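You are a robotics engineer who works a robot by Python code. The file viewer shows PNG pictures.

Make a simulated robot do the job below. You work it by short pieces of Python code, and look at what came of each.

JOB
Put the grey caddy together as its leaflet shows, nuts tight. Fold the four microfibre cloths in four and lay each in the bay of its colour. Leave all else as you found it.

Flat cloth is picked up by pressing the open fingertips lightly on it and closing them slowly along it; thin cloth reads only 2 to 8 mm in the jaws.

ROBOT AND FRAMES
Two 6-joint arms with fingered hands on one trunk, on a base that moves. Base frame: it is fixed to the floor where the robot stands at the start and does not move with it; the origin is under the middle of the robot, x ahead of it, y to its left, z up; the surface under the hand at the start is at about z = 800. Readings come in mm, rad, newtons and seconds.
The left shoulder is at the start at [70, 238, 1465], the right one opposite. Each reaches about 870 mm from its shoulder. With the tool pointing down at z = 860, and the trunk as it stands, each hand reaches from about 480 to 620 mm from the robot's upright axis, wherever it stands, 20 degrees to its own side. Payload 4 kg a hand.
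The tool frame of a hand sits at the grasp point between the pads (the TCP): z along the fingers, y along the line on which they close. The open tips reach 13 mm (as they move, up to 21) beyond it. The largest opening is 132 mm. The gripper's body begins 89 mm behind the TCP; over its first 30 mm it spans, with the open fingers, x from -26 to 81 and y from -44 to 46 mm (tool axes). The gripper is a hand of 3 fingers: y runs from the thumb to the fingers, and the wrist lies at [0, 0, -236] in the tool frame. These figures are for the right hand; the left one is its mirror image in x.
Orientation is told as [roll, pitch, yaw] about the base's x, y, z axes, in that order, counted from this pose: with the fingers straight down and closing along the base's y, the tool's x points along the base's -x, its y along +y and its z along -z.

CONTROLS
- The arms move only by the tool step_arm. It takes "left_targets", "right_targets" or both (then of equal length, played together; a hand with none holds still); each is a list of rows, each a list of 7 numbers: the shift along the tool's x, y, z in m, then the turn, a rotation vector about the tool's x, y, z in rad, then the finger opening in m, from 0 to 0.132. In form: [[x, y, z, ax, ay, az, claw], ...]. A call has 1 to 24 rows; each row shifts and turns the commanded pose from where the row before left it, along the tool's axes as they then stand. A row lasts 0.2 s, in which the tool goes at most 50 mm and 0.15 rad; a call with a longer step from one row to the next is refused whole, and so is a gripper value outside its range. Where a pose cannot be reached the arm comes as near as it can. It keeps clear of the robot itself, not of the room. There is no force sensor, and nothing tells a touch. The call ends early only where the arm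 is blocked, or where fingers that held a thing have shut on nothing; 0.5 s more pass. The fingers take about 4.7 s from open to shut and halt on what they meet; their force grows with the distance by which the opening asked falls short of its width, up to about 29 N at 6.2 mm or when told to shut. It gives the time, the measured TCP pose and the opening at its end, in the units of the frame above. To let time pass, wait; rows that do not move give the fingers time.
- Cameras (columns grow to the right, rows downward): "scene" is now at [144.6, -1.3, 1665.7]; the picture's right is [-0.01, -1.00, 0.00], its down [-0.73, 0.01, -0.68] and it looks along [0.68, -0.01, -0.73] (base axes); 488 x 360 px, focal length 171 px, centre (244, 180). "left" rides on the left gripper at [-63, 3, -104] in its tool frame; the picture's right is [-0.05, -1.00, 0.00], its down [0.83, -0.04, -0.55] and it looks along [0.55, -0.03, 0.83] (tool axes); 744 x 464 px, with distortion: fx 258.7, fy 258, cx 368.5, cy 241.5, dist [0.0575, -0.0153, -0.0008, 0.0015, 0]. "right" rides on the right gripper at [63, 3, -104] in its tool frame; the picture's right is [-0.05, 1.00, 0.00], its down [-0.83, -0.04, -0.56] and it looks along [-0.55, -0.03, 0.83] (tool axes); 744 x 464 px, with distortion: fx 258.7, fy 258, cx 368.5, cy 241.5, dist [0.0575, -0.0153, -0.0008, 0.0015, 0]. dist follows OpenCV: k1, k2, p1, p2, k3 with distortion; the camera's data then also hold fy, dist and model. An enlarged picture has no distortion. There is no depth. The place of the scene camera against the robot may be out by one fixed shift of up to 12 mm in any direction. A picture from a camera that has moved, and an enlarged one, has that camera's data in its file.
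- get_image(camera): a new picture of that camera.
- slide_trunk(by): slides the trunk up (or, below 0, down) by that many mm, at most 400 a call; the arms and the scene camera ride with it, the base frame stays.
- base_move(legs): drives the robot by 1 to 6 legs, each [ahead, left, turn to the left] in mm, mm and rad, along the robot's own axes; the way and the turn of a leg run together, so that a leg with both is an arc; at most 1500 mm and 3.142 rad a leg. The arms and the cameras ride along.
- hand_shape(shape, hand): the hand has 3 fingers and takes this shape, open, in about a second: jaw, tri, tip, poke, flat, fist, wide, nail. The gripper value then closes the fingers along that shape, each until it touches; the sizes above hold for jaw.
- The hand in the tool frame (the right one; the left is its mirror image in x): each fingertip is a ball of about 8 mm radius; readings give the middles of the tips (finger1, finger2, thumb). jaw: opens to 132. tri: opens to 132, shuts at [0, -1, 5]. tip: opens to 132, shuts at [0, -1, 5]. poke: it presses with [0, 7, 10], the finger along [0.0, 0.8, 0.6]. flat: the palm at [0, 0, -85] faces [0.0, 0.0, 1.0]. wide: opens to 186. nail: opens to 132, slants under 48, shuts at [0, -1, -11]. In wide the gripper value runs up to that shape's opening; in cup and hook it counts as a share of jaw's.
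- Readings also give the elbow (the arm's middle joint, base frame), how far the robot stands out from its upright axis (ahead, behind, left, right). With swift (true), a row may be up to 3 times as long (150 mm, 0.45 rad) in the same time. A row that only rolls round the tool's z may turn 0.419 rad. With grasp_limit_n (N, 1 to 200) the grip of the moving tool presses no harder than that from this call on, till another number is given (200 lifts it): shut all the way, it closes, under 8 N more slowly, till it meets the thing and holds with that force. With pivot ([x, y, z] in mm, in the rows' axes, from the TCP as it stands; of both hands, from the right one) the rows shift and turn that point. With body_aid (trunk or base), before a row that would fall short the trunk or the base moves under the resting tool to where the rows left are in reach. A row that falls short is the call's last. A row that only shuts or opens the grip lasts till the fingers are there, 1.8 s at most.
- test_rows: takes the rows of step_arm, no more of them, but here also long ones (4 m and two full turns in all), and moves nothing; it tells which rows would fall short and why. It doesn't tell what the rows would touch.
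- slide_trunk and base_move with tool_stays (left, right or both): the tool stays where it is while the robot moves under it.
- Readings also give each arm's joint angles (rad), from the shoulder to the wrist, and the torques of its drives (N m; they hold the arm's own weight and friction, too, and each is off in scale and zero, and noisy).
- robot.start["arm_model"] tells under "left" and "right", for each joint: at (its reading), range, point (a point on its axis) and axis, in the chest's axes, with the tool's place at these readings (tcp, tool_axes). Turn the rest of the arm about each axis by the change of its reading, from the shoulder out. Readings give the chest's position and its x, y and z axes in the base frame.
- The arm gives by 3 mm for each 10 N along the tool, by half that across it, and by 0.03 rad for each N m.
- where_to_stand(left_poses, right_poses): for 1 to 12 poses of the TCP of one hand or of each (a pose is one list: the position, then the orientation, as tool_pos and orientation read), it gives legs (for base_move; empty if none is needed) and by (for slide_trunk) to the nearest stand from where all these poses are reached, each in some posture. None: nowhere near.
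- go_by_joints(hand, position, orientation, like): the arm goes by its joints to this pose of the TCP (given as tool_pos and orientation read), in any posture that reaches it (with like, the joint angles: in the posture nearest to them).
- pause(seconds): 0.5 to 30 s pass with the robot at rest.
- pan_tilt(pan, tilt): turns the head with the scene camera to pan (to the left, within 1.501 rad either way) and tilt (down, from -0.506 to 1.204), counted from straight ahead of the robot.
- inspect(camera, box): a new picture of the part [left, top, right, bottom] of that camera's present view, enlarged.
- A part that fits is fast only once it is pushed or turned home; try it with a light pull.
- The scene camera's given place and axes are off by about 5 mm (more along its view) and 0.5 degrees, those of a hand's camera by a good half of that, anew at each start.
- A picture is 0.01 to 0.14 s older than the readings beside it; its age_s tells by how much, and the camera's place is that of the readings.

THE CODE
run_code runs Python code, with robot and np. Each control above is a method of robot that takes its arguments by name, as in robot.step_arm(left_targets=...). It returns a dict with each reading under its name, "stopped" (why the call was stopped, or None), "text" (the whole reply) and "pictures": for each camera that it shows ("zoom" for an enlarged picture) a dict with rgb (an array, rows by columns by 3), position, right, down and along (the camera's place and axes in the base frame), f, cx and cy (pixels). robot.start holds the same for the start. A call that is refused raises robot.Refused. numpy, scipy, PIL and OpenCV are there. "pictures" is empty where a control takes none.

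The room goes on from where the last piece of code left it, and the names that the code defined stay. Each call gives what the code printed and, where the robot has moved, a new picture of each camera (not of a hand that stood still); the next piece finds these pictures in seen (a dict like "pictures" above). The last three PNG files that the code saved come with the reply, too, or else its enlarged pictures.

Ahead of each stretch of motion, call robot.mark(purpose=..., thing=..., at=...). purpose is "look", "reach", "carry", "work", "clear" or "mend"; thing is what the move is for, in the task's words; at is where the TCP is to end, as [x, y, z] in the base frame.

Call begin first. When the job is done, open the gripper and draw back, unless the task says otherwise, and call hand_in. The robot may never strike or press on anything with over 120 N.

Request:
begin()

```text
The code runs in /workdir/runs/start0.
t: 0.0
left_tool_pos: [485.9, 178.6, 968.1]
left_orientation: [0.0, 0.002, 0.0]
left_grip_width: 131.9
left_shape: jaw
left_fingertips: [[-12.2, 72.8, 5.1], [12.1, 74.5, 5.0], [-0.1, -74.9, 4.2]]
left_joint angles: [0.223, -0.169, 0.0, 1.574, -0.171, -1.796, 1.571]
left_joint torques: [9.77, -1.52, 0.01, 4.71, -0.09, -0.06, 0.0]
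left_elbow: [169.0, 183.0, 1164.0]
right_tool_pos: [529.1, -193.0, 1022.5]
right_orientation: [0.0, 0.002, 0.0]
right_grip_width: 131.9
right_shape: jaw
right_fingertips: [[11.6, 74.0, 4.7], [-12.6, 73.7, 4.4], [0.1, -74.8, 4.0]]
right_joint angles: [0.391, -0.122, 0.0, 1.522, -0.12, -1.913, -1.566]
right_joint torques: [10.6, -1.15, -0.62, 5.5, 0.03, -0.04, 0.02]
right_elbow: [219.0, -199.0, 1183.0]
trunk travel left (down, up): [-911.0, 29.0]
robot x, y, heading: [-4.4, 1.4, -0.0]
stands out: [570.0, 240.0, 300.0, 300.0]
chest position: [3.7, -0.1, 1464.8]
chest axes: [[1.0, 0.0, -0.0025], [0.0, 1.0, 0.0], [0.0025, 0.0, 1.0]]
head pan, tilt: [-0.014, 0.819]
at 0 s; pictures: scene, right, left
```

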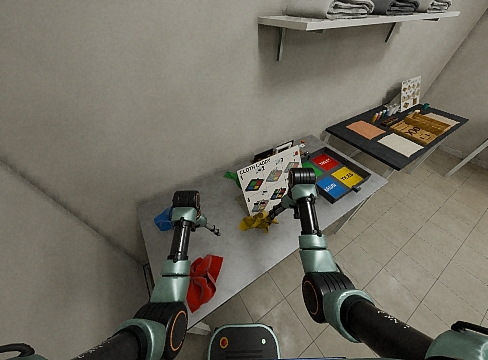

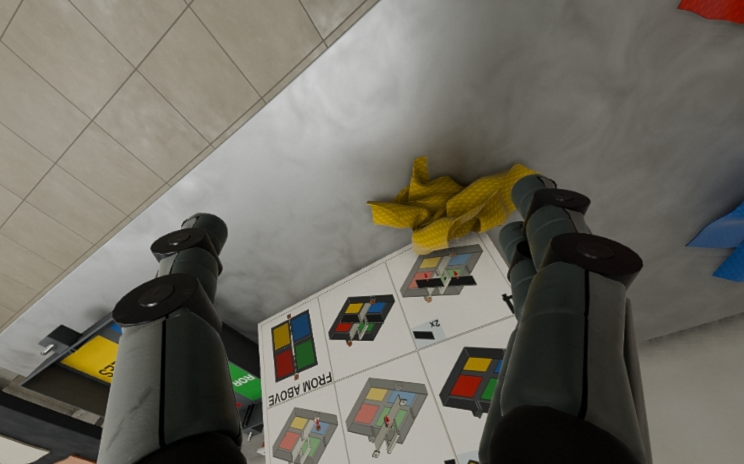

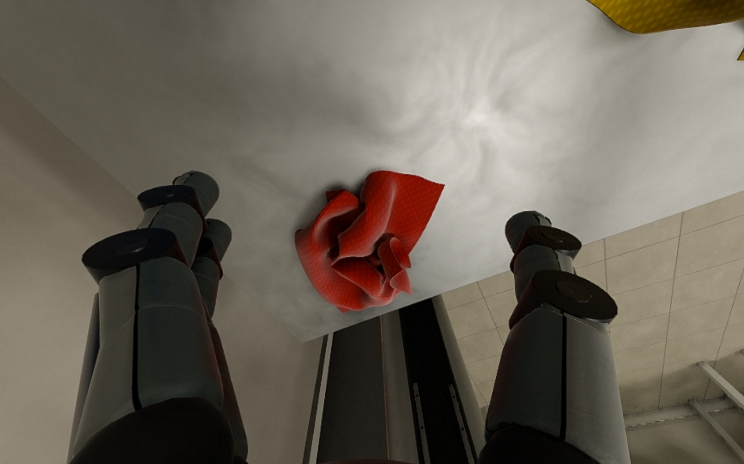

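```python
import numpy as np, cv2, json
from PIL import Image
print(robot.start.keys())
for k,v in robot.start.items():
    if k not in('pictures','text'): print(k, v)
for k,v in robot.start['pictures'].items():
    print(k,{a:b for a,b in v.items() if a!='rgb'})
r=robot.inspect(camera='scene',box=[230,135,320,225])
r=robot.inspect(camera='scene',box=[290,130,390,215])
r=robot.inspect(camera='scene',box=[120,120,400,330])
```

```text
dict_keys(['stopped', 'text', 't', 'left_tool_pos', 'left_orientation', 'left_grip_width', 'left_shape', 'left_fingertips', 'left_joint angles', 'left_joint torques', 'left_elbow', 'right_tool_pos', 'right_orientation', 'right_grip_width', 'right_shape', 'right_fingertips', 'right_joint angles', 'right_joint torques', 'right_elbow', 'trunk travel left (down, up)', 'robot x, y, heading', 'stands out', 'chest position', 'chest axes', 'head pan, tilt', 'pictures', 'arm_model'])
stopped None
t 0.0
left_tool_pos [485.9, 178.6, 968.1]
left_orientation [0.0, 0.002, 0.0]
left_grip_width 131.9
left_shape jaw
left_fingertips [[-12.2, 72.8, 5.1], [12.1, 74.5, 5.0], [-0.1, -74.9, 4.2]]
left_joint angles [0.223, -0.169, 0.0, 1.574, -0.171, -1.796, 1.571]
left_joint torques [9.77, -1.52, 0.01, 4.71, -0.09, -0.06, 0.0]
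left_elbow [169.0, 183.0, 1164.0]
right_tool_pos [529.1, -193.0, 1022.5]
right_orientation [0.0, 0.002, 0.0]
right_grip_width 131.9
right_shape jaw
right_fingertips [[11.6, 74.0, 4.7], [-12.6, 73.7, 4.4], [0.1, -74.8, 4.0]]
right_joint angles [0.391, -0.122, 0.0, 1.522, -0.12, -1.913, -1.566]
right_joint torques [10.6, -1.15, -0.62, 5.5, 0.03, -0.04, 0.02]
right_elbow [219.0, -199.0, 1183.0]
trunk travel left (down, up) [-911.0, 29.0]
robot x, y, heading [-4.4, 1.4, -0.0]
stands out [570.0, 240.0, 300.0, 300.0]
chest position [3.7, -0.1, 1464.8]
chest axes [[1.0, 0.0, -0.0025], [0.0, 1.0, 0.0], [0.0025, 0.0, 1.0]]
head pan, tilt [-0.014, 0.819]
arm_model {'left': {'at': [0.22288, -0.17, 0.0, 1.57516, -0.17034, -1.79629, 1.56992], 'range': [[-1.15192, 2.96706], [-0.40143, 2.56563], [0.0, 0.0], [0.03491, 2.51327], [-2.86234, 2.86234], [-2.00713, 2.00713], [-3.00197, 3.00197]], 'point': [[66.3, 167.9, 0.6], [66.3, 237.7, 0.6], [87.5, 221.5, -91.8], [166.1, 183.5, -300.6], [271.1, 178.5, -306.4], [479.9, 178.7, -257.6], [480.2, 178.7, -312.6]], 'axis': [[0.0, -1.0, 0.0], [0.9747, 0.0, 0.2235], [0.0, 0.0, 0.0], [-0.0378, -0.9856, 0.1649], [-0.9738, -0.0007, -0.2276], [0.0008, -1.0, -0.0001], [-0.0042, -0.0001, 1.0]], 'slides': [False, False, False, False, False, False, False], 'tcp': [480.9, 178.7, -493.9], 'tool_axes': [[-1.0, 0.0001, -0.0042], [0.0001, 1.0, 0.0001], [0.0042, 0.0001, -1.0]]}, 'right': {'at': [0.39183, -0.12235, 0.0, 1.52123, -0.1199, -1.91236, -1.56521], 'range': [[-1.15192, 2.96706], [-0.40143, 2.56563], [0.0, 0.0], [0.03491, 2.51327], [-2.86234, 2.86234], [-2.00713, 2.00713], [-3.00197, 3.00197]], 'point': [[66.3, -167.8, 0.6], [66.3, -237.6, 0.6], [103.0, -225.9, -87.5], [216.1, -198.5, -281.6], [321.2, -194.2, -275.4], [523.0, -192.9, -202.8], [523.2, -192.9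, -257.8]], 'axis': [[0.0, -1.0, 0.0], [-0.9233, 0.0, -0.3842], [0.0, 0.0, 0.0], [0.0469, -0.9925, -0.1126], [0.941, 0.0061, 0.3383], [0.0065, -1.0, -0.0001], [0.0036, 0.0001, -1.0]], 'slides': [False, False, False, False, False, False, False], 'tcp': [523.9, -192.9, -439.2], 'tool_axes': [[-1.0, -0.0009, -0.0036], [-0.0009, 1.0, 0.0001], [0.0036, 0.0001, -1.0]]}}
scene {'position': array([ 1.4460e+02, -1.3000e+00,  1.6657e+03]), 'right': array([-0.0134, -0.9999,  0.    ]), 'down': array([-0.7316,  0.0098, -0.6817]), 'along': array([ 0.6816, -0.0091, -0.7316]), 'f': 171.3, 'cx': 244.0, 'cy': 180.0, 'age_s': 0.085}
right {'position': array([ 466. , -189.5, 1126.2]), 'right': array([0.0486, 0.9988, 0.0012]), 'down': array([ 0.8311, -0.0411,  0.5545]), 'along': array([ 0.554 , -0.0259, -0.8321]), 'f': 258.7, 'cx': 368.5, 'cy': 241.5, 'fy': 258.0, 'dist': array([ 0.0575, -0.0153, -0.0008,  0.0015,  0.    ]), 'model': 'radial', 'age_s': 0.092}
left {'position': array([ 548.8,  182. , 1071.8]), 'right': array([ 0.0544, -0.9986, -0.0013]), 'down': array([-0.8304, -0.046 ,  0.5553]), 'along': array([-0.5545, -0.0291, -0.8317]), 'f': 258.7, 'cx': 368.5, 'cy': 241.5, 'fy': 258.0, 'dist': array([ 0.0575, -0.0153, -0.0008,  0.0015,  0.    ]), 'model': 'radial', 'age_s': 0.093}
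at 0 s; pictures: 002_zoom.png, 003_zoom.png, 004_zoom.png
```

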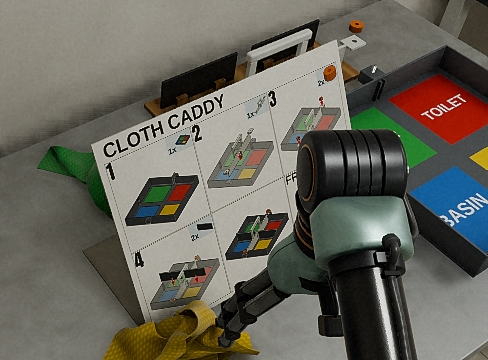

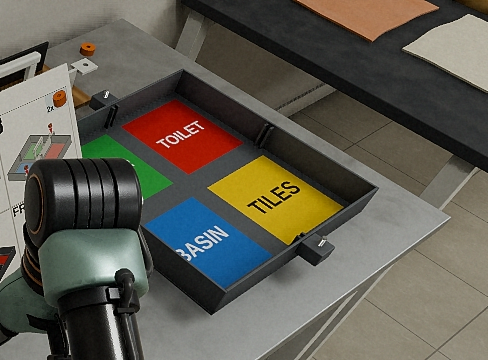

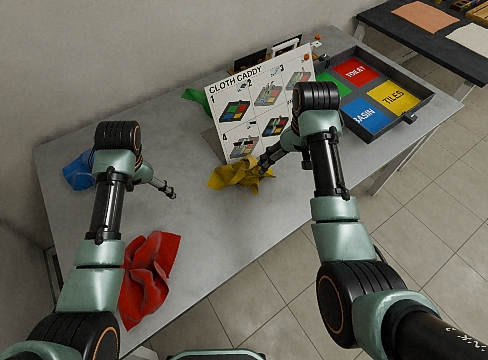

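```python
def save(im,name,scale=1,rot=0):
    im=np.array(im)
    if rot: im=np.rot90(im,rot)
    I=Image.fromarray(np.ascontiguousarray(im))
    if scale!=1: I=I.resize((int(I.width*scale),int(I.height*scale)),Image.LANCZOS)
    I.save(name)
def zoom(cam,box,name=None,scale=2,rot=0):
    r=robot.inspect(camera=cam,box=box)
    p=r['pictures']['zoom']
    if name: save(p['rgb'],name,scale,rot)
    return p
p=zoom('right',[250,230,530,464],'a.png',2,2)
p=zoom('scene',[235,140,300,200],'b.png',2)
p=zoom('scene',[240,170,300,225],'c.png',2)
```

```text
at 0 s; pictures: a.png, b.png, c.png
```

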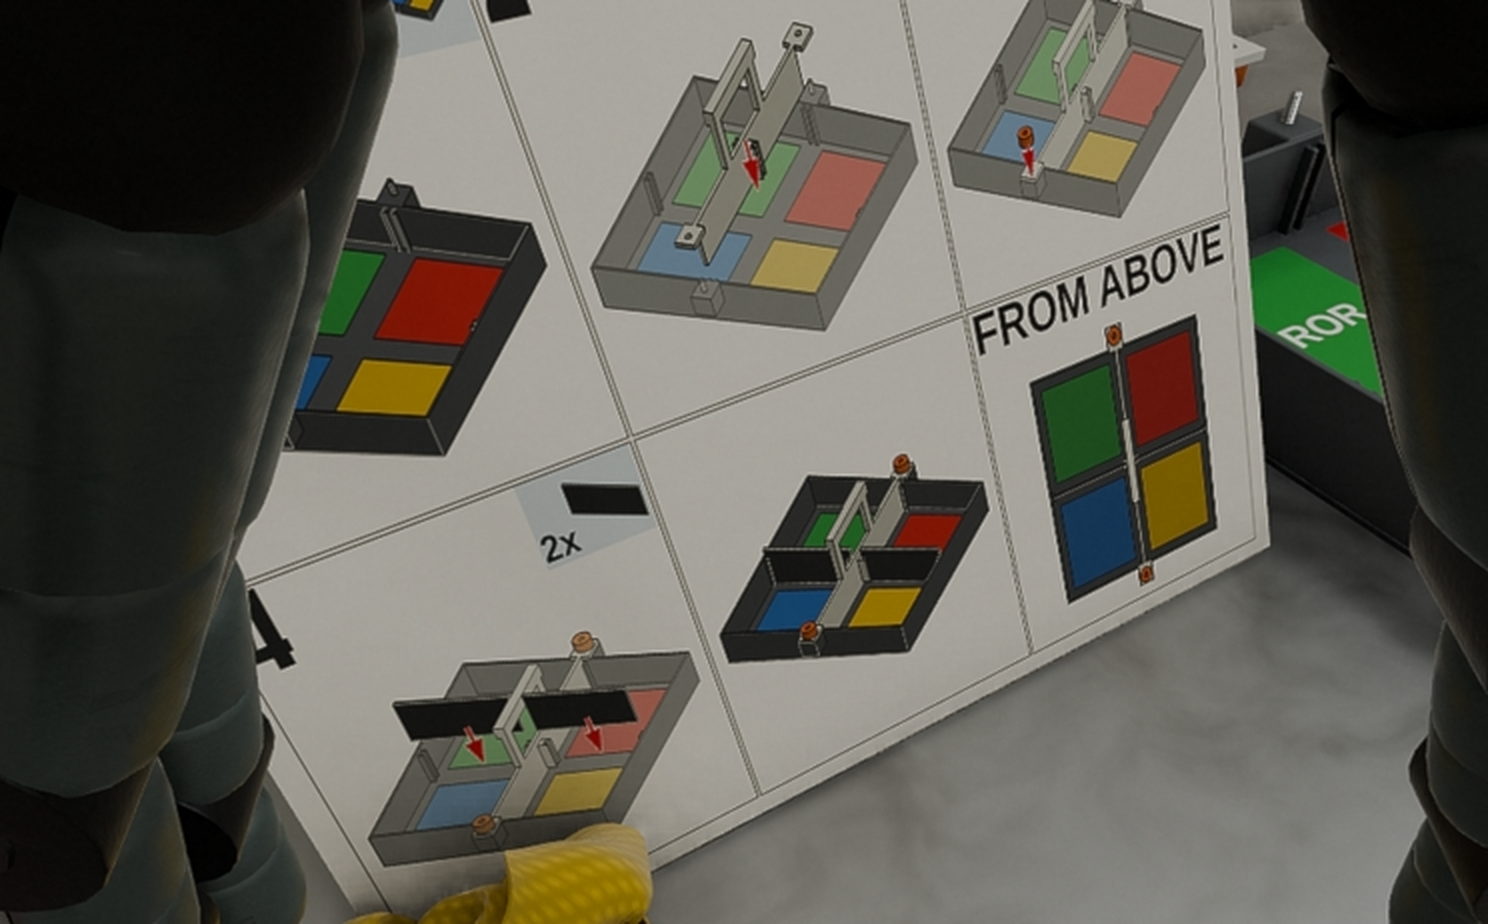

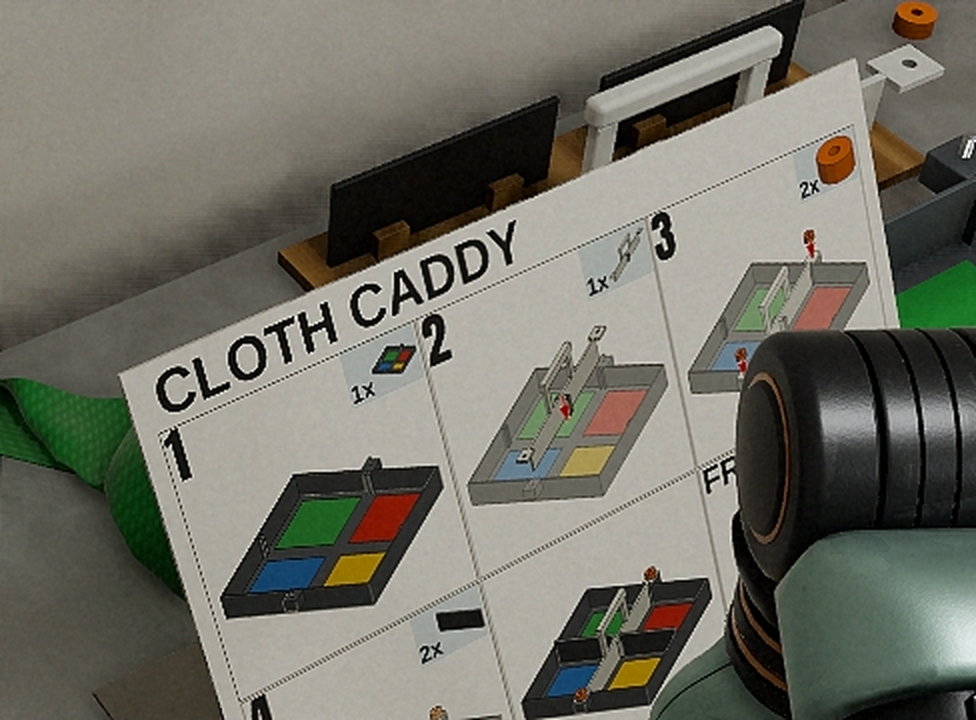

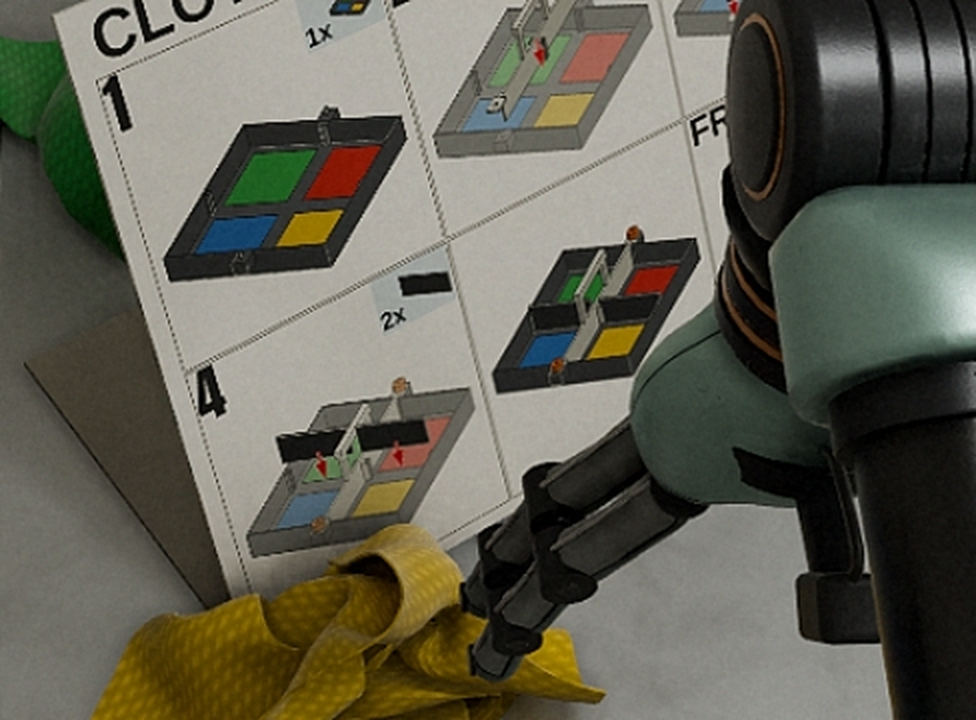

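```python
def ray(p,u,v):
    f=p['f'];fy=p.get('fy',f)
    if p.get('dist') is not None and np.any(np.array(p['dist'])!=0):
        K=np.array([[f,0,p['cx']],[0,fy,p['cy']],[0,0,1.]])
        xy=cv2.undistortPointsIter(np.array([[[u,v]]],float),K,np.array(p['dist'],float),None,None,(3,50,1e-9))[0,0]
    else: xy=((u-p['cx'])/f,(v-p['cy'])/fy)
    d=np.array(p['along'])+xy[0]*np.array(p['right'])+xy[1]*np.array(p['down'])
    return np.array(p['position'],float),d/np.linalg.norm(d)
def unp(p,u,v,z=800):
    o,d=ray(p,u,v); return o+d*(z-o[2])/d[2]
def proj(p,P):
    P=np.atleast_2d(np.array(P,float))-p['position']
    x=P@p['right'];y=P@p['down'];z=P@p['along']
    x=x/z;y=y/z
    if p.get('dist') is not None:
        k1,k2,p1,p2,k3=p['dist'];r2=x*x+y*y
        s=1+k1*r2+k2*r2*r2+k3*r2**3
        x,y=x*s+2*p1*x*y+p2*(r2+2*x*x), y*s+p1*(r2+2*y*y)+2*p2*x*y
    return np.stack([p['cx']+p['f']*x,p['cy']+p.get('fy',p['f'])*y],-1)
def tri(*obs):
    A=np.zeros((3,3));b=np.zeros(3);rs=[]
    for p,u,v in obs:
        o,d=ray(p,u,v);M=np.eye(3)-np.outer(d,d);A+=M;b+=M@o;rs.append((o,M))
    X=np.linalg.solve(A,b)
    return X,[round(float(np.linalg.norm(M@(X-o))),1) for o,M in rs]
np.set_printoptions(precision=1,suppress=True,linewidth=150)
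S0=robot.start['pictures']['scene']
for n,(u,v) in dict(tl=(136,203),tr=(311,135),br=(387,181),bl=(170,338),red=(204,280),blue=(163,220),yel=(256,222),green=(232,178),trayN=(333,203),trayR=(368,179),trayB=(327,150),nut=(306,142)).items():
    print(n,unp(S0,u,v))
def ortho(p,xr,yr,z=800,res=1.0,name=None,ang=0,org=(0,0),grid=100):
    # top view: up = +x, left=+y (in frame rotated by ang around org)
    xs=np.arange(xr[1],xr[0],-res);ys=np.arange(yr[1],yr[0],-res)
    X,Y=np.meshgrid(xs,ys,indexing='ij')
    c,s=np.cos(ang),np.sin(ang)
    P=np.stack([org[0]+c*X.ravel()-s*Y.ravel(),org[1]+s*X.ravel()+c*Y.ravel(),np.full(X.size,z)],-1)
    uv=proj(p,P).reshape(X.shape+(2,)).astype(np.float32)
    bad=(((P-p['position'])@p['along'])<=0).reshape(X.shape); uv[bad]=-10
    im=cv2.remap(np.ascontiguousarray(p['rgb']),uv[...,0],uv[...,1],cv2.INTER_CUBIC)
    raw=im.copy()
    if grid:
        for x in np.arange(np.ceil(xr[0]/grid)*grid,xr[1],grid):
            r=int((xr[1]-x)/res);cv2.line(im,(0,r),(12,r),(255,255,0),1);cv2.putText(im,str(int(x)),(14,r+4),0,0.4,(255,255,0),1)
            for y in np.arange(np.ceil(yr[0]/grid)*grid,yr[1],grid):
                cv2.drawMarker(im,(int((yr[1]-y)/res),r),(0,255,255),cv2.MARKER_CROSS,6,1)
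        for y in np.arange(np.ceil(yr[0]/grid)*grid,yr[1],grid):
            cc=int((yr[1]-y)/res);cv2.line(im,(cc,0),(cc,12),(255,255,0),1);cv2.putText(im,str(int(y)),(cc-12,24),0,0.4,(255,255,0),1)
    if name: Image.fromarray(im).save(name)
    return raw
p=zoom('scene',[120,120,400,345])
ortho(p,(100,1500),(-1000,800),res=1.5,name='a.png');
```

```text
tl [767.  653.5 800. ]
tr [1505.5 -632.4  800. ]
br [ 928.6 -994.3  800. ]
bl [152.6 273.5 800. ]
red [342.1 175.1 800. ]
blue [647.1 451.6 800. ]
yel [627.5 -75.2 800. ]
green [971.3  71.5 800. ]
trayN [ 750.8 -555.9  800. ]
trayR [ 949.1 -873.4  800. ]
trayB [1280.4 -701.7  800. ]
nut [1396.1 -557.9  800. ]
at 0 s; pictures: a.png
```

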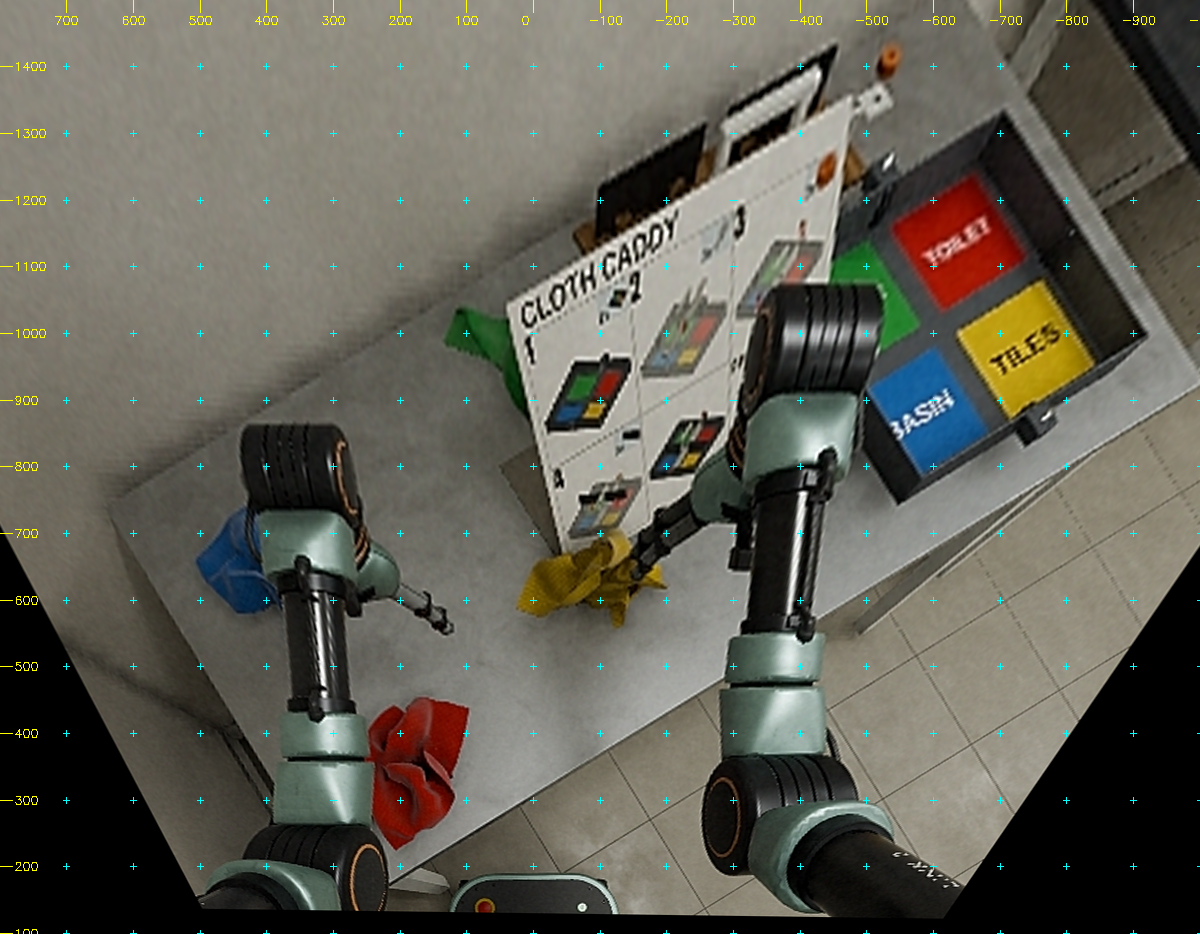

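```python
robot.mark(purpose='look',thing='table and floor in front of the caddy',at=[529,-193,1022])
r=robot.pan_tilt(pan=-0.55,tilt=1.1)
print(r['text'])
p1=robot.get_image(camera='scene')['pictures']['scene']
save(p1['rgb'],'a.png',2.5)
```

```text
t: 1.4
left_tool_pos: [485.9, 178.6, 968.1]
left_orientation: [0.0, 0.002, 0.0]
left_grip_width: 131.9
left_shape: jaw
left_fingertips: [[-12.2, 72.8, 5.1], [12.1, 74.5, 5.0], [-0.1, -74.9, 4.2]]
left_joint angles: [0.223, -0.169, 0.0, 1.574, -0.169, -1.798, 1.571]
left_joint torques: [9.85, -1.47, 0.01, 4.65, -0.07, -0.05, 0.01]
left_elbow: [169.0, 183.0, 1164.0]
right_tool_pos: [529.3, -193.1, 1022.5]
right_orientation: [0.0, 0.002, 0.0]
right_grip_width: 131.9
right_shape: jaw
right_fingertips: [[11.6, 74.0, 4.7], [-12.6, 73.7, 4.4], [0.1, -74.8, 4.0]]
right_joint angles: [0.393, -0.122, 0.0, 1.52, -0.119, -1.913, -1.566]
right_joint torques: [10.25, -1.3, -0.45, 5.37, 0.06, -0.04, 0.0]
right_elbow: [219.0, -199.0, 1183.0]
trunk travel left (down, up): [-911.0, 29.0]
robot x, y, heading: [-4.4, 1.4, -0.0]
stands out: [570.0, 240.0, 300.0, 300.0]
chest position: [3.7, -0.1, 1464.8]
chest axes: [[1.0, 0.0, -0.0025], [0.0, 1.0, 0.0], [0.0025, 0.0, 1.0]]
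head pan, tilt: [-0.552, 1.1]
at 1 s; pictures: scene, a.png
```

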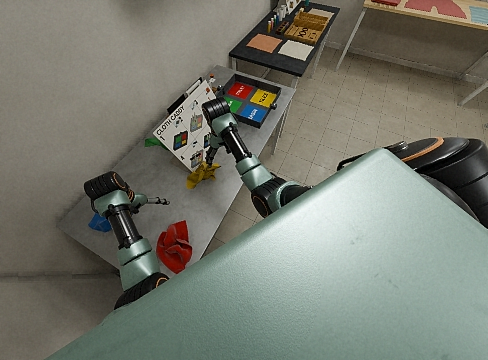

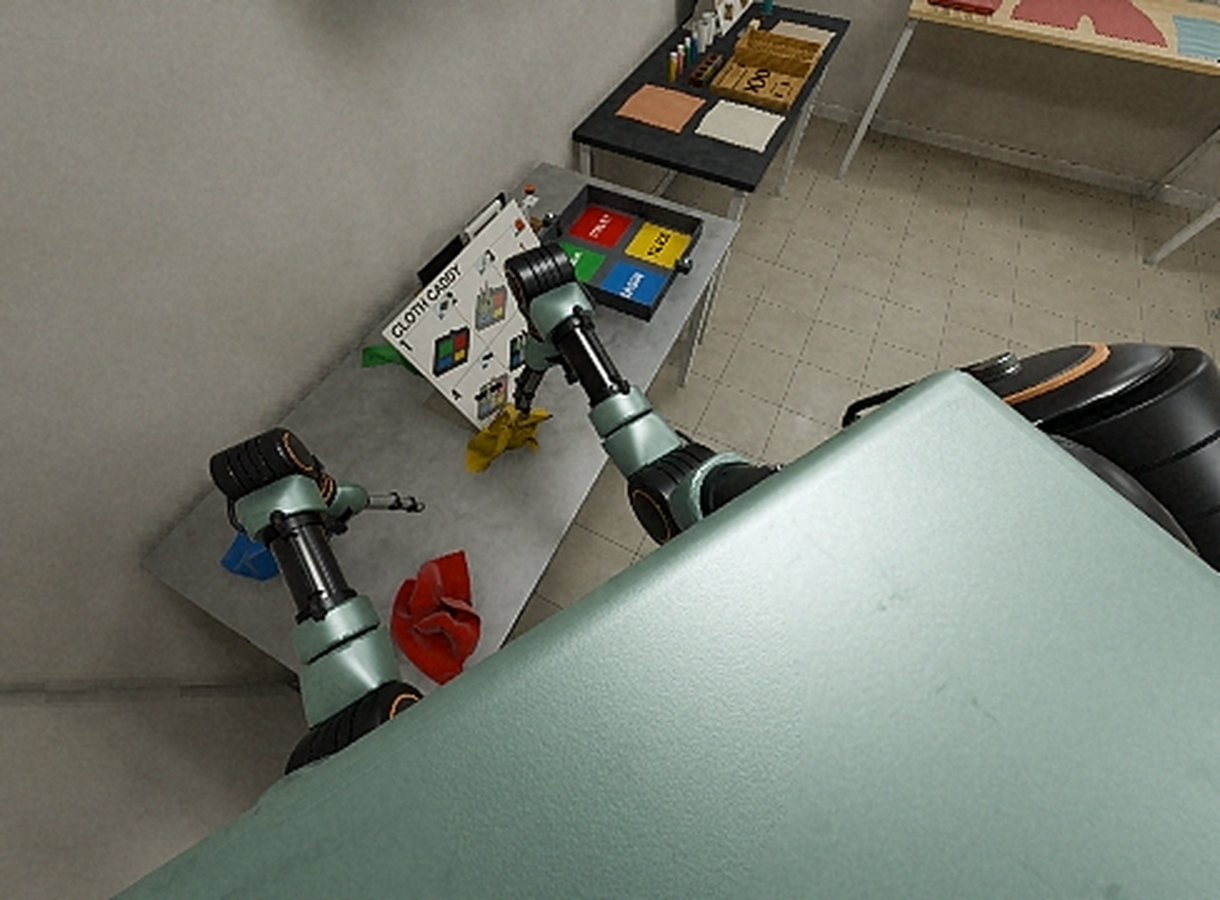

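```python
R0=robot.start['pictures']['right'];L0=robot.start['pictures']['left']
pz=zoom('scene',[140,65,300,185],'a.png',2.5)
save(R0['rgb'],'b.png',2)
print(unp(R0,258,323), unp(R0,488,231))
print(unp(R0,383,0),unp(R0,0,333))
print(unp(L0,305,341),unp(L0,744,190))
```

```text
[ 858.1 -417.2  800. ] [673.4 -24.8 800. ]
[ 418.9 -173.9  800. ] [ 855.1 -896.3  800. ]
[160.3 268.2 800. ] [ 454.7 -220.2  800. ]
at 1 s; pictures: a.png, b.png
```

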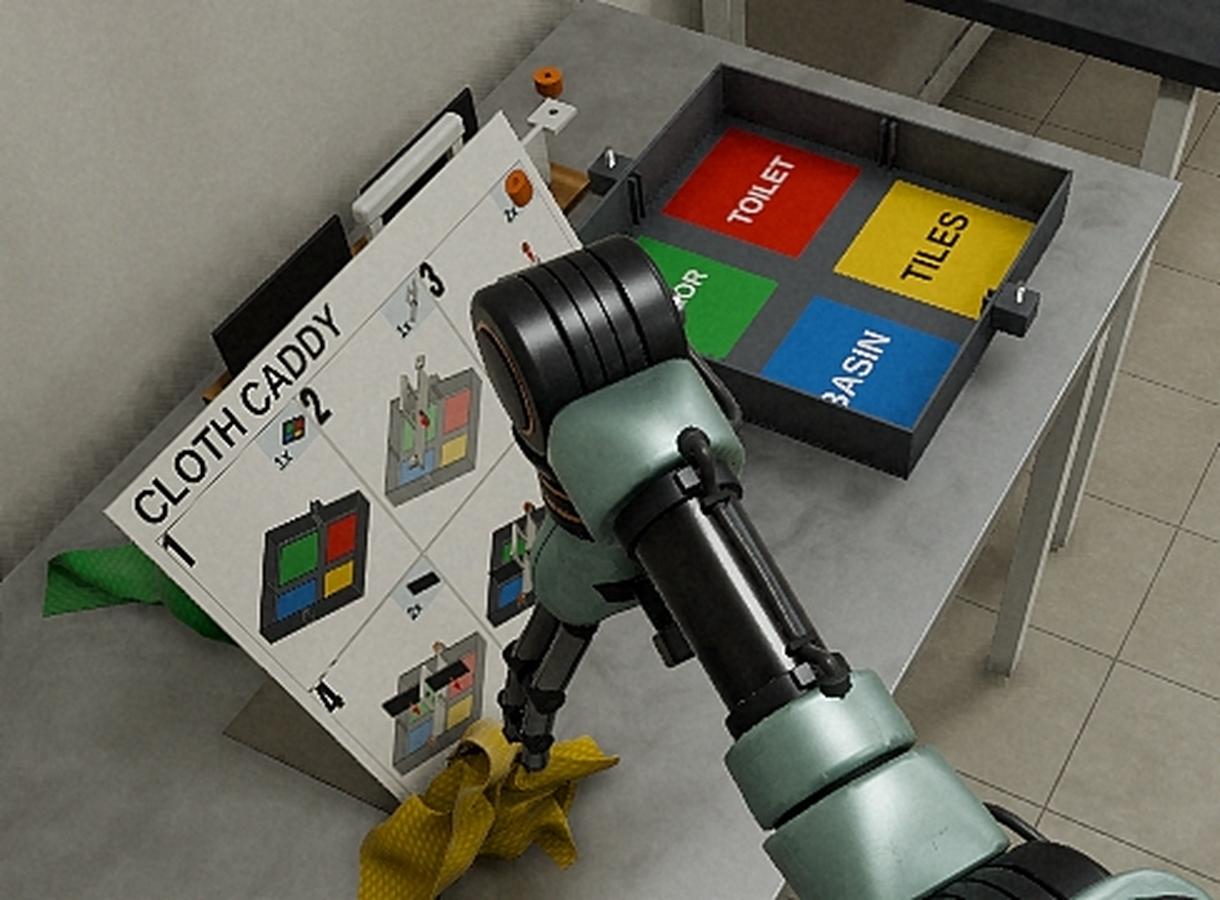

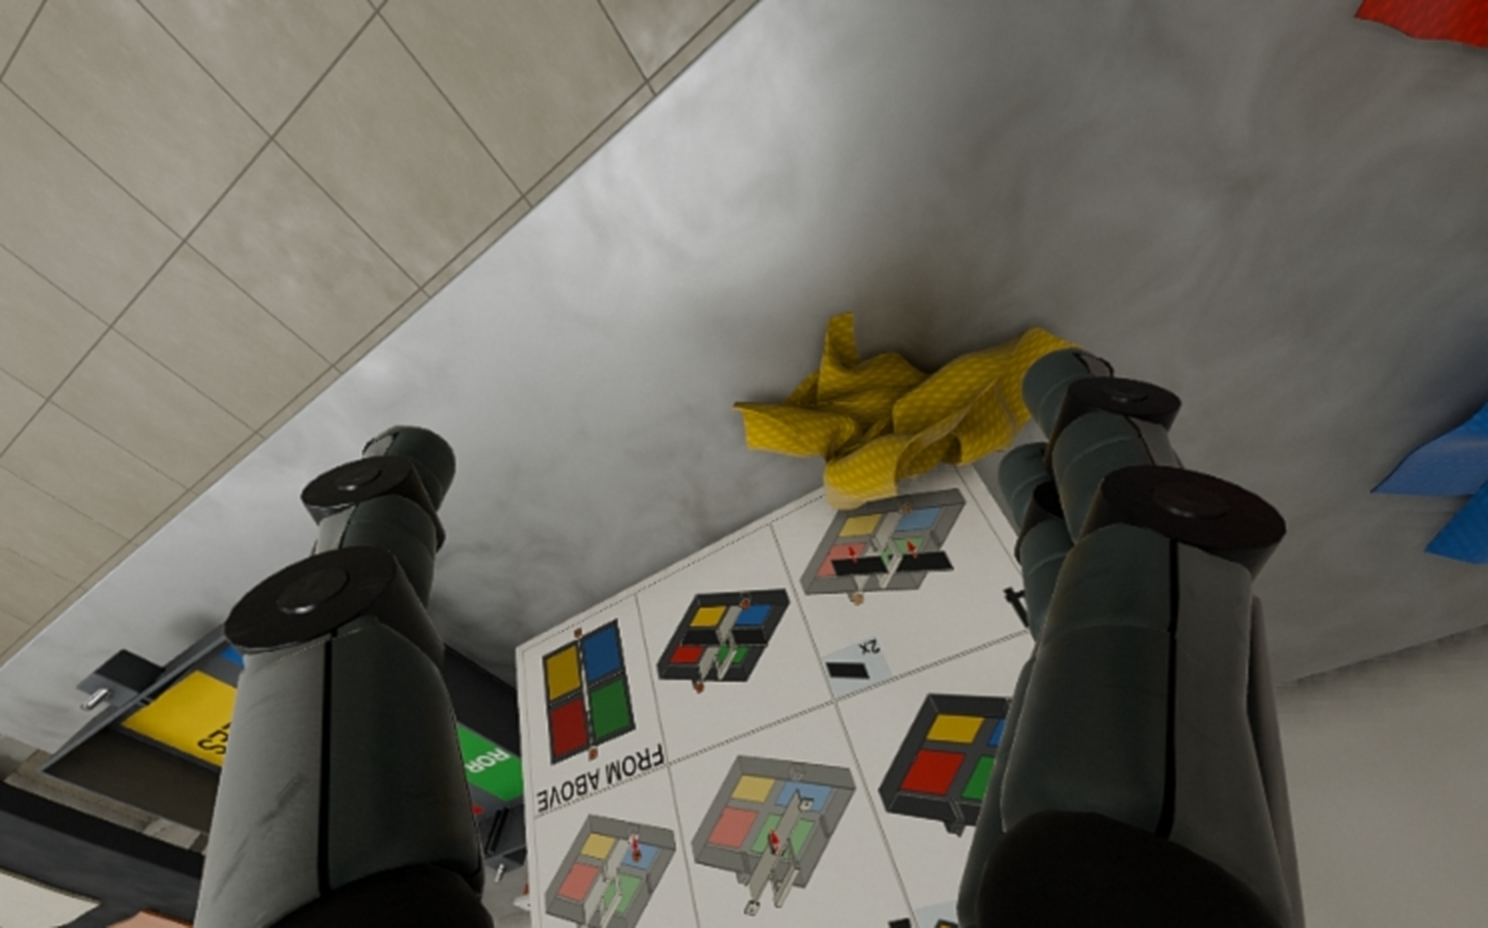

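```python
pl=zoom('left',[260,280,560,464],'a.png',1.6)
print(unp(S0,150,272,0),unp(S0,143,265,0))
TH=np.radians(31.2);T0=np.array([160,268.])
def toT(P):
    P=np.array(P,float);d=P[...,:2]-T0;c,s=np.cos(TH),np.sin(TH)
    Q=P.copy();Q[...,0]=c*d[...,0]+s*d[...,1];Q[...,1]=-s*d[...,0]+c*d[...,1];return Q
def toB(P):
    P=np.array(P,float);c,s=np.cos(TH),np.sin(TH)
    Q=P.copy();Q[...,0]=T0[0]+c*P[...,0]-s*P[...,1];Q[...,1]=T0[1]+s*P[...,0]+c*P[...,1];return Q
print(toT(unp(S0,143,265,0)))
pz=zoom('scene',[0,200,200,330],'b.png',2)
pz2=robot.start['pictures']['scene'];save(pz2['rgb'][230:,100:330],'c.png',5)
```

```text
[593.8 825.5   0. ] [652.9 910.   -0. ]
[754.2 293.8  -0. ]
at 1 s; pictures: a.png, b.png, c.png
```

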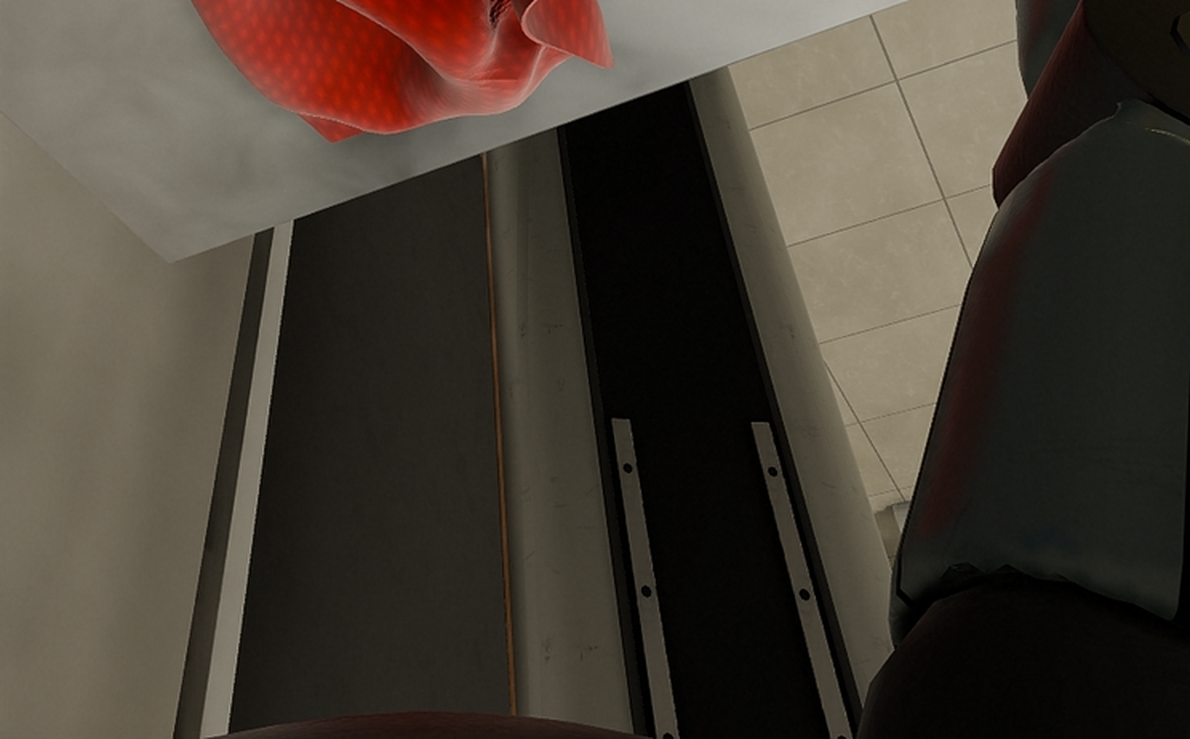

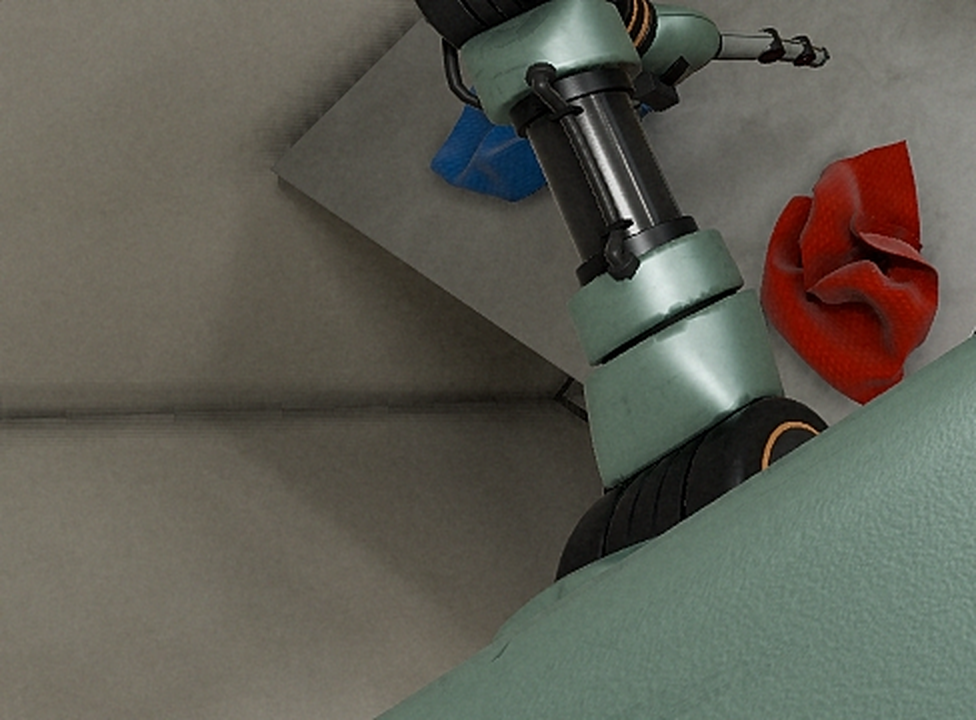

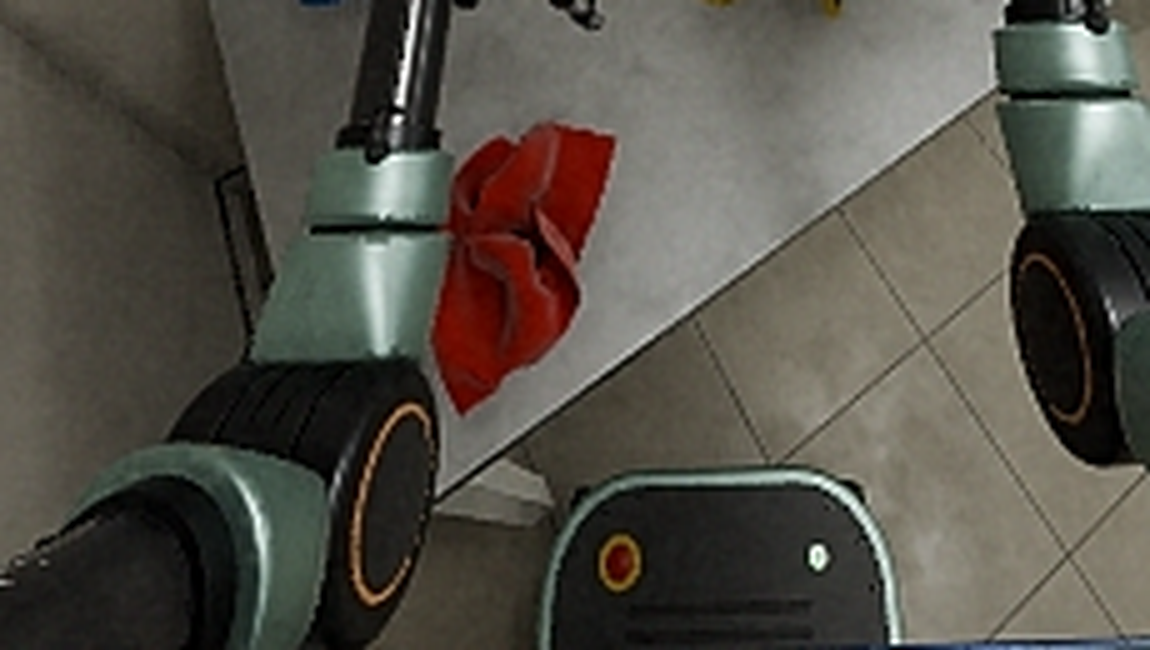

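```python
for (u,v) in [(621,420),(760,422),(515,700),(890,640),(570,420)]:
    o,d=ray(pl,u/1.6,v/1.6)
    print([(o+d*(x-o[0])/d[0]).round() for x in (50,0,-50,-100)])
from scipy.spatial.transform import Rotation as Rot
AM=robot.start['arm_model']
def fk(side,q,full=False):
    m=AM[side];R=np.eye(3);t=np.zeros(3);pts=[];axs=[]
    for i in range(7):
        a=np.array(m['axis'][i]);p=np.array(m['point'][i])
        pts.append(R@p+t);axs.append(R@a)
        if np.linalg.norm(a)<.5: continue
        Ri=Rot.from_rotvec(a/np.linalg.norm(a)*(q[i]-m['at'][i])).as_matrix()
        t=t+R@(p-Ri@p);R=R@Ri
    P=R@np.array(m['tcp'])+t;Rt=R@np.array(m['tool_axes']).T
    return (P,Rt,np.array(pts),np.array(axs)) if full else (P,Rt)
for s in('left','right'):
    print(fk(s,robot.start[s+'_joint angles'])[0]+robot.start['chest position'])
    print(np.round(np.array(AM[s]['point']),0))
```

```text
[array([ 50.,  67., 805.]), array([  0.,  55., 778.]), array([-50.,  43., 751.]), array([-100.,   32.,  724.])]
[array([ 50.,  -1., 804.]), array([  0., -19., 777.]), array([-50., -38., 750.]), array([-100.,  -56.,  723.])]
[array([ 50., 124., 915.]), array([  0., 118., 900.]), array([-50., 113., 884.]), array([-100.,  107.,  868.])]
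[array([ 50., -32., 892.]), array([  0., -54., 874.]), array([-50., -75., 856.]), array([-100.,  -97.,  838.])]
[array([ 50.,  91., 805.]), array([  0.,  82., 779.]), array([-50.,  73., 752.]), array([-100.,   64.,  725.])]
[484.5 179.3 970.5]
[[  66.  168.    1.]
 [  66.  238.    1.]
 [  88.  222.  -92.]
 [ 166.  184. -301.]
 [ 271.  178. -306.]
 [ 480.  179. -258.]
 [ 480.  179. -313.]]
[ 527.2 -193.2 1025.4]
[[  66. -168.    1.]
 [  66. -238.    1.]
 [ 103. -226.  -88.]
 [ 216. -198. -282.]
 [ 321. -194. -275.]
 [ 523. -193. -203.]
 [ 523. -193. -258.]]
at 1 s; pictures: none, as the robot has not moved
```

```python
ST=dict(robot.start)
def upd(r):
    for k,v in r.items():
        if k not in('pictures',): ST[k]=v
    if r.get('stopped'): print('STOPPED:',r['stopped'])
    return r
upd(robot.get_image(camera='scene'))
def baseT():
    x,y,h=ST['robot x, y, heading'];p=toT([x,y]);return np.array([p[0],p[1],h-TH])
def leg_to(X,Y,h=0.,frm=None):
    x0,y0,h0=baseT() if frm is None else frm
    d=np.array([X-x0,Y-y0]);c,s=np.cos(h0),np.sin(h0);d=np.array([c*d[0]+s*d[1],-s*d[0]+c*d[1]]);w=h-h0
    if abs(w)>1e-4:
        V=np.array([[np.sin(w),-(1-np.cos(w))],[1-np.cos(w),np.sin(w)]])/w;d=np.linalg.solve(V,d)
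    return [float(d[0]),float(d[1]),float(w)]
print(baseT(),leg_to(-300,-1100))
robot.mark(purpose='reach',thing='caddy parts (stand in front of them)',at=list(toB([230,-1290,1022])))
r=upd(robot.base_move(legs=[leg_to(-300,-1100)]))
r=upd(robot.pan_tilt(pan=0,tilt=0.85))
print(r['text']);print(baseT())
```

```text
[-278.7 -142.9   -0.5] [239.85347531386998, -939.1465354326655, 0.5445427266222308]
t: 8.0
left_tool_pos: [802.4, -431.3, 968.1]
left_orientation: [0.0, 0.002, 0.543]
left_grip_width: 131.9
left_shape: jaw
left_fingertips: [[-12.2, 72.8, 5.1], [12.1, 74.5, 5.0], [-0.1, -74.9, 4.2]]
left_joint angles: [0.223, -0.169, 0.0, 1.574, -0.169, -1.798, 1.571]
left_joint torques: [9.79, -1.69, 0.01, 4.67, -0.06, -0.07, 0.0]
left_elbow: [529.0, -590.0, 1164.0]
right_tool_pos: [1031.3, -727.3, 1022.5]
right_orientation: [0.0, 0.002, 0.543]
right_grip_width: 131.9
right_shape: jaw
right_fingertips: [[11.6, 74.0, 4.7], [-12.6, 73.7, 4.4], [0.1, -74.8, 4.0]]
right_joint angles: [0.393, -0.122, 0.0, 1.52, -0.119, -1.913, -1.566]
right_joint torques: [10.53, -1.08, -0.34, 5.33, 0.05, -0.01, 0.04]
right_elbow: [769.0, -892.0, 1183.0]
trunk travel left (down, up): [-911.0, 29.0]
robot x, y, heading: [481.8, -836.0, 0.54]
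stands out: [570.0, 260.0, 300.0, 300.0]
chest position: [481.6, -833.2, 1464.8]
chest axes: [[0.8566, 0.516, -0.0025], [-0.516, 0.8566, 0.0001], [0.0022, 0.0013, 1.0]]
head pan, tilt: [0.0, 0.848]
[ -296.6 -1111.     -0. ]
at 8 s; pictures: scene, right, left
```

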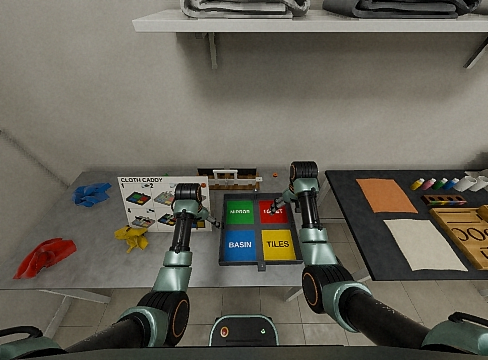

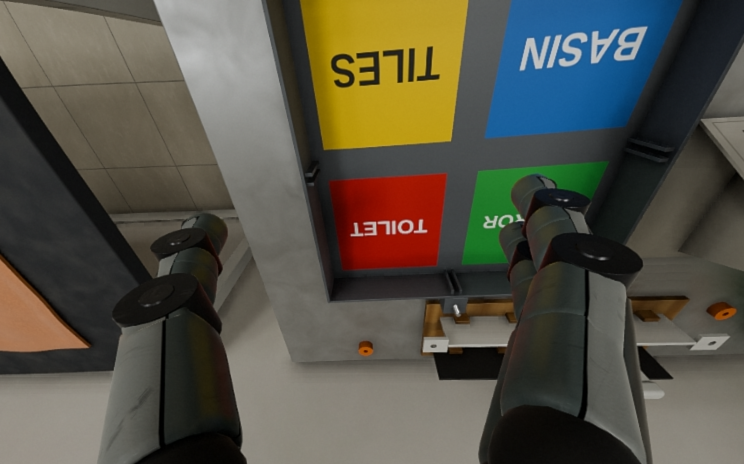

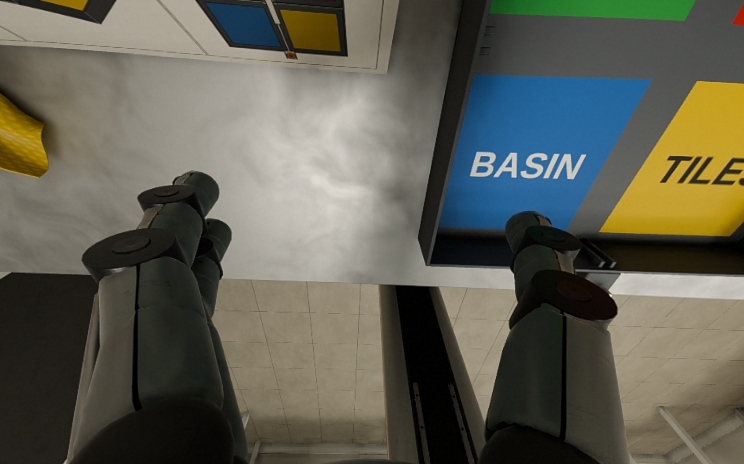

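```python
S1=seen['scene'];R1=seen['right'];L1=seen['left']
za=zoom('scene',[190,155,285,210],'a.png',3)
zb=zoom('scene',[210,185,310,280],'b.png',3)
zc=zoom('right',[340,250,744,430],'c.png',2,2)
```

```text
at 8 s; pictures: a.png, b.png, c.png
```

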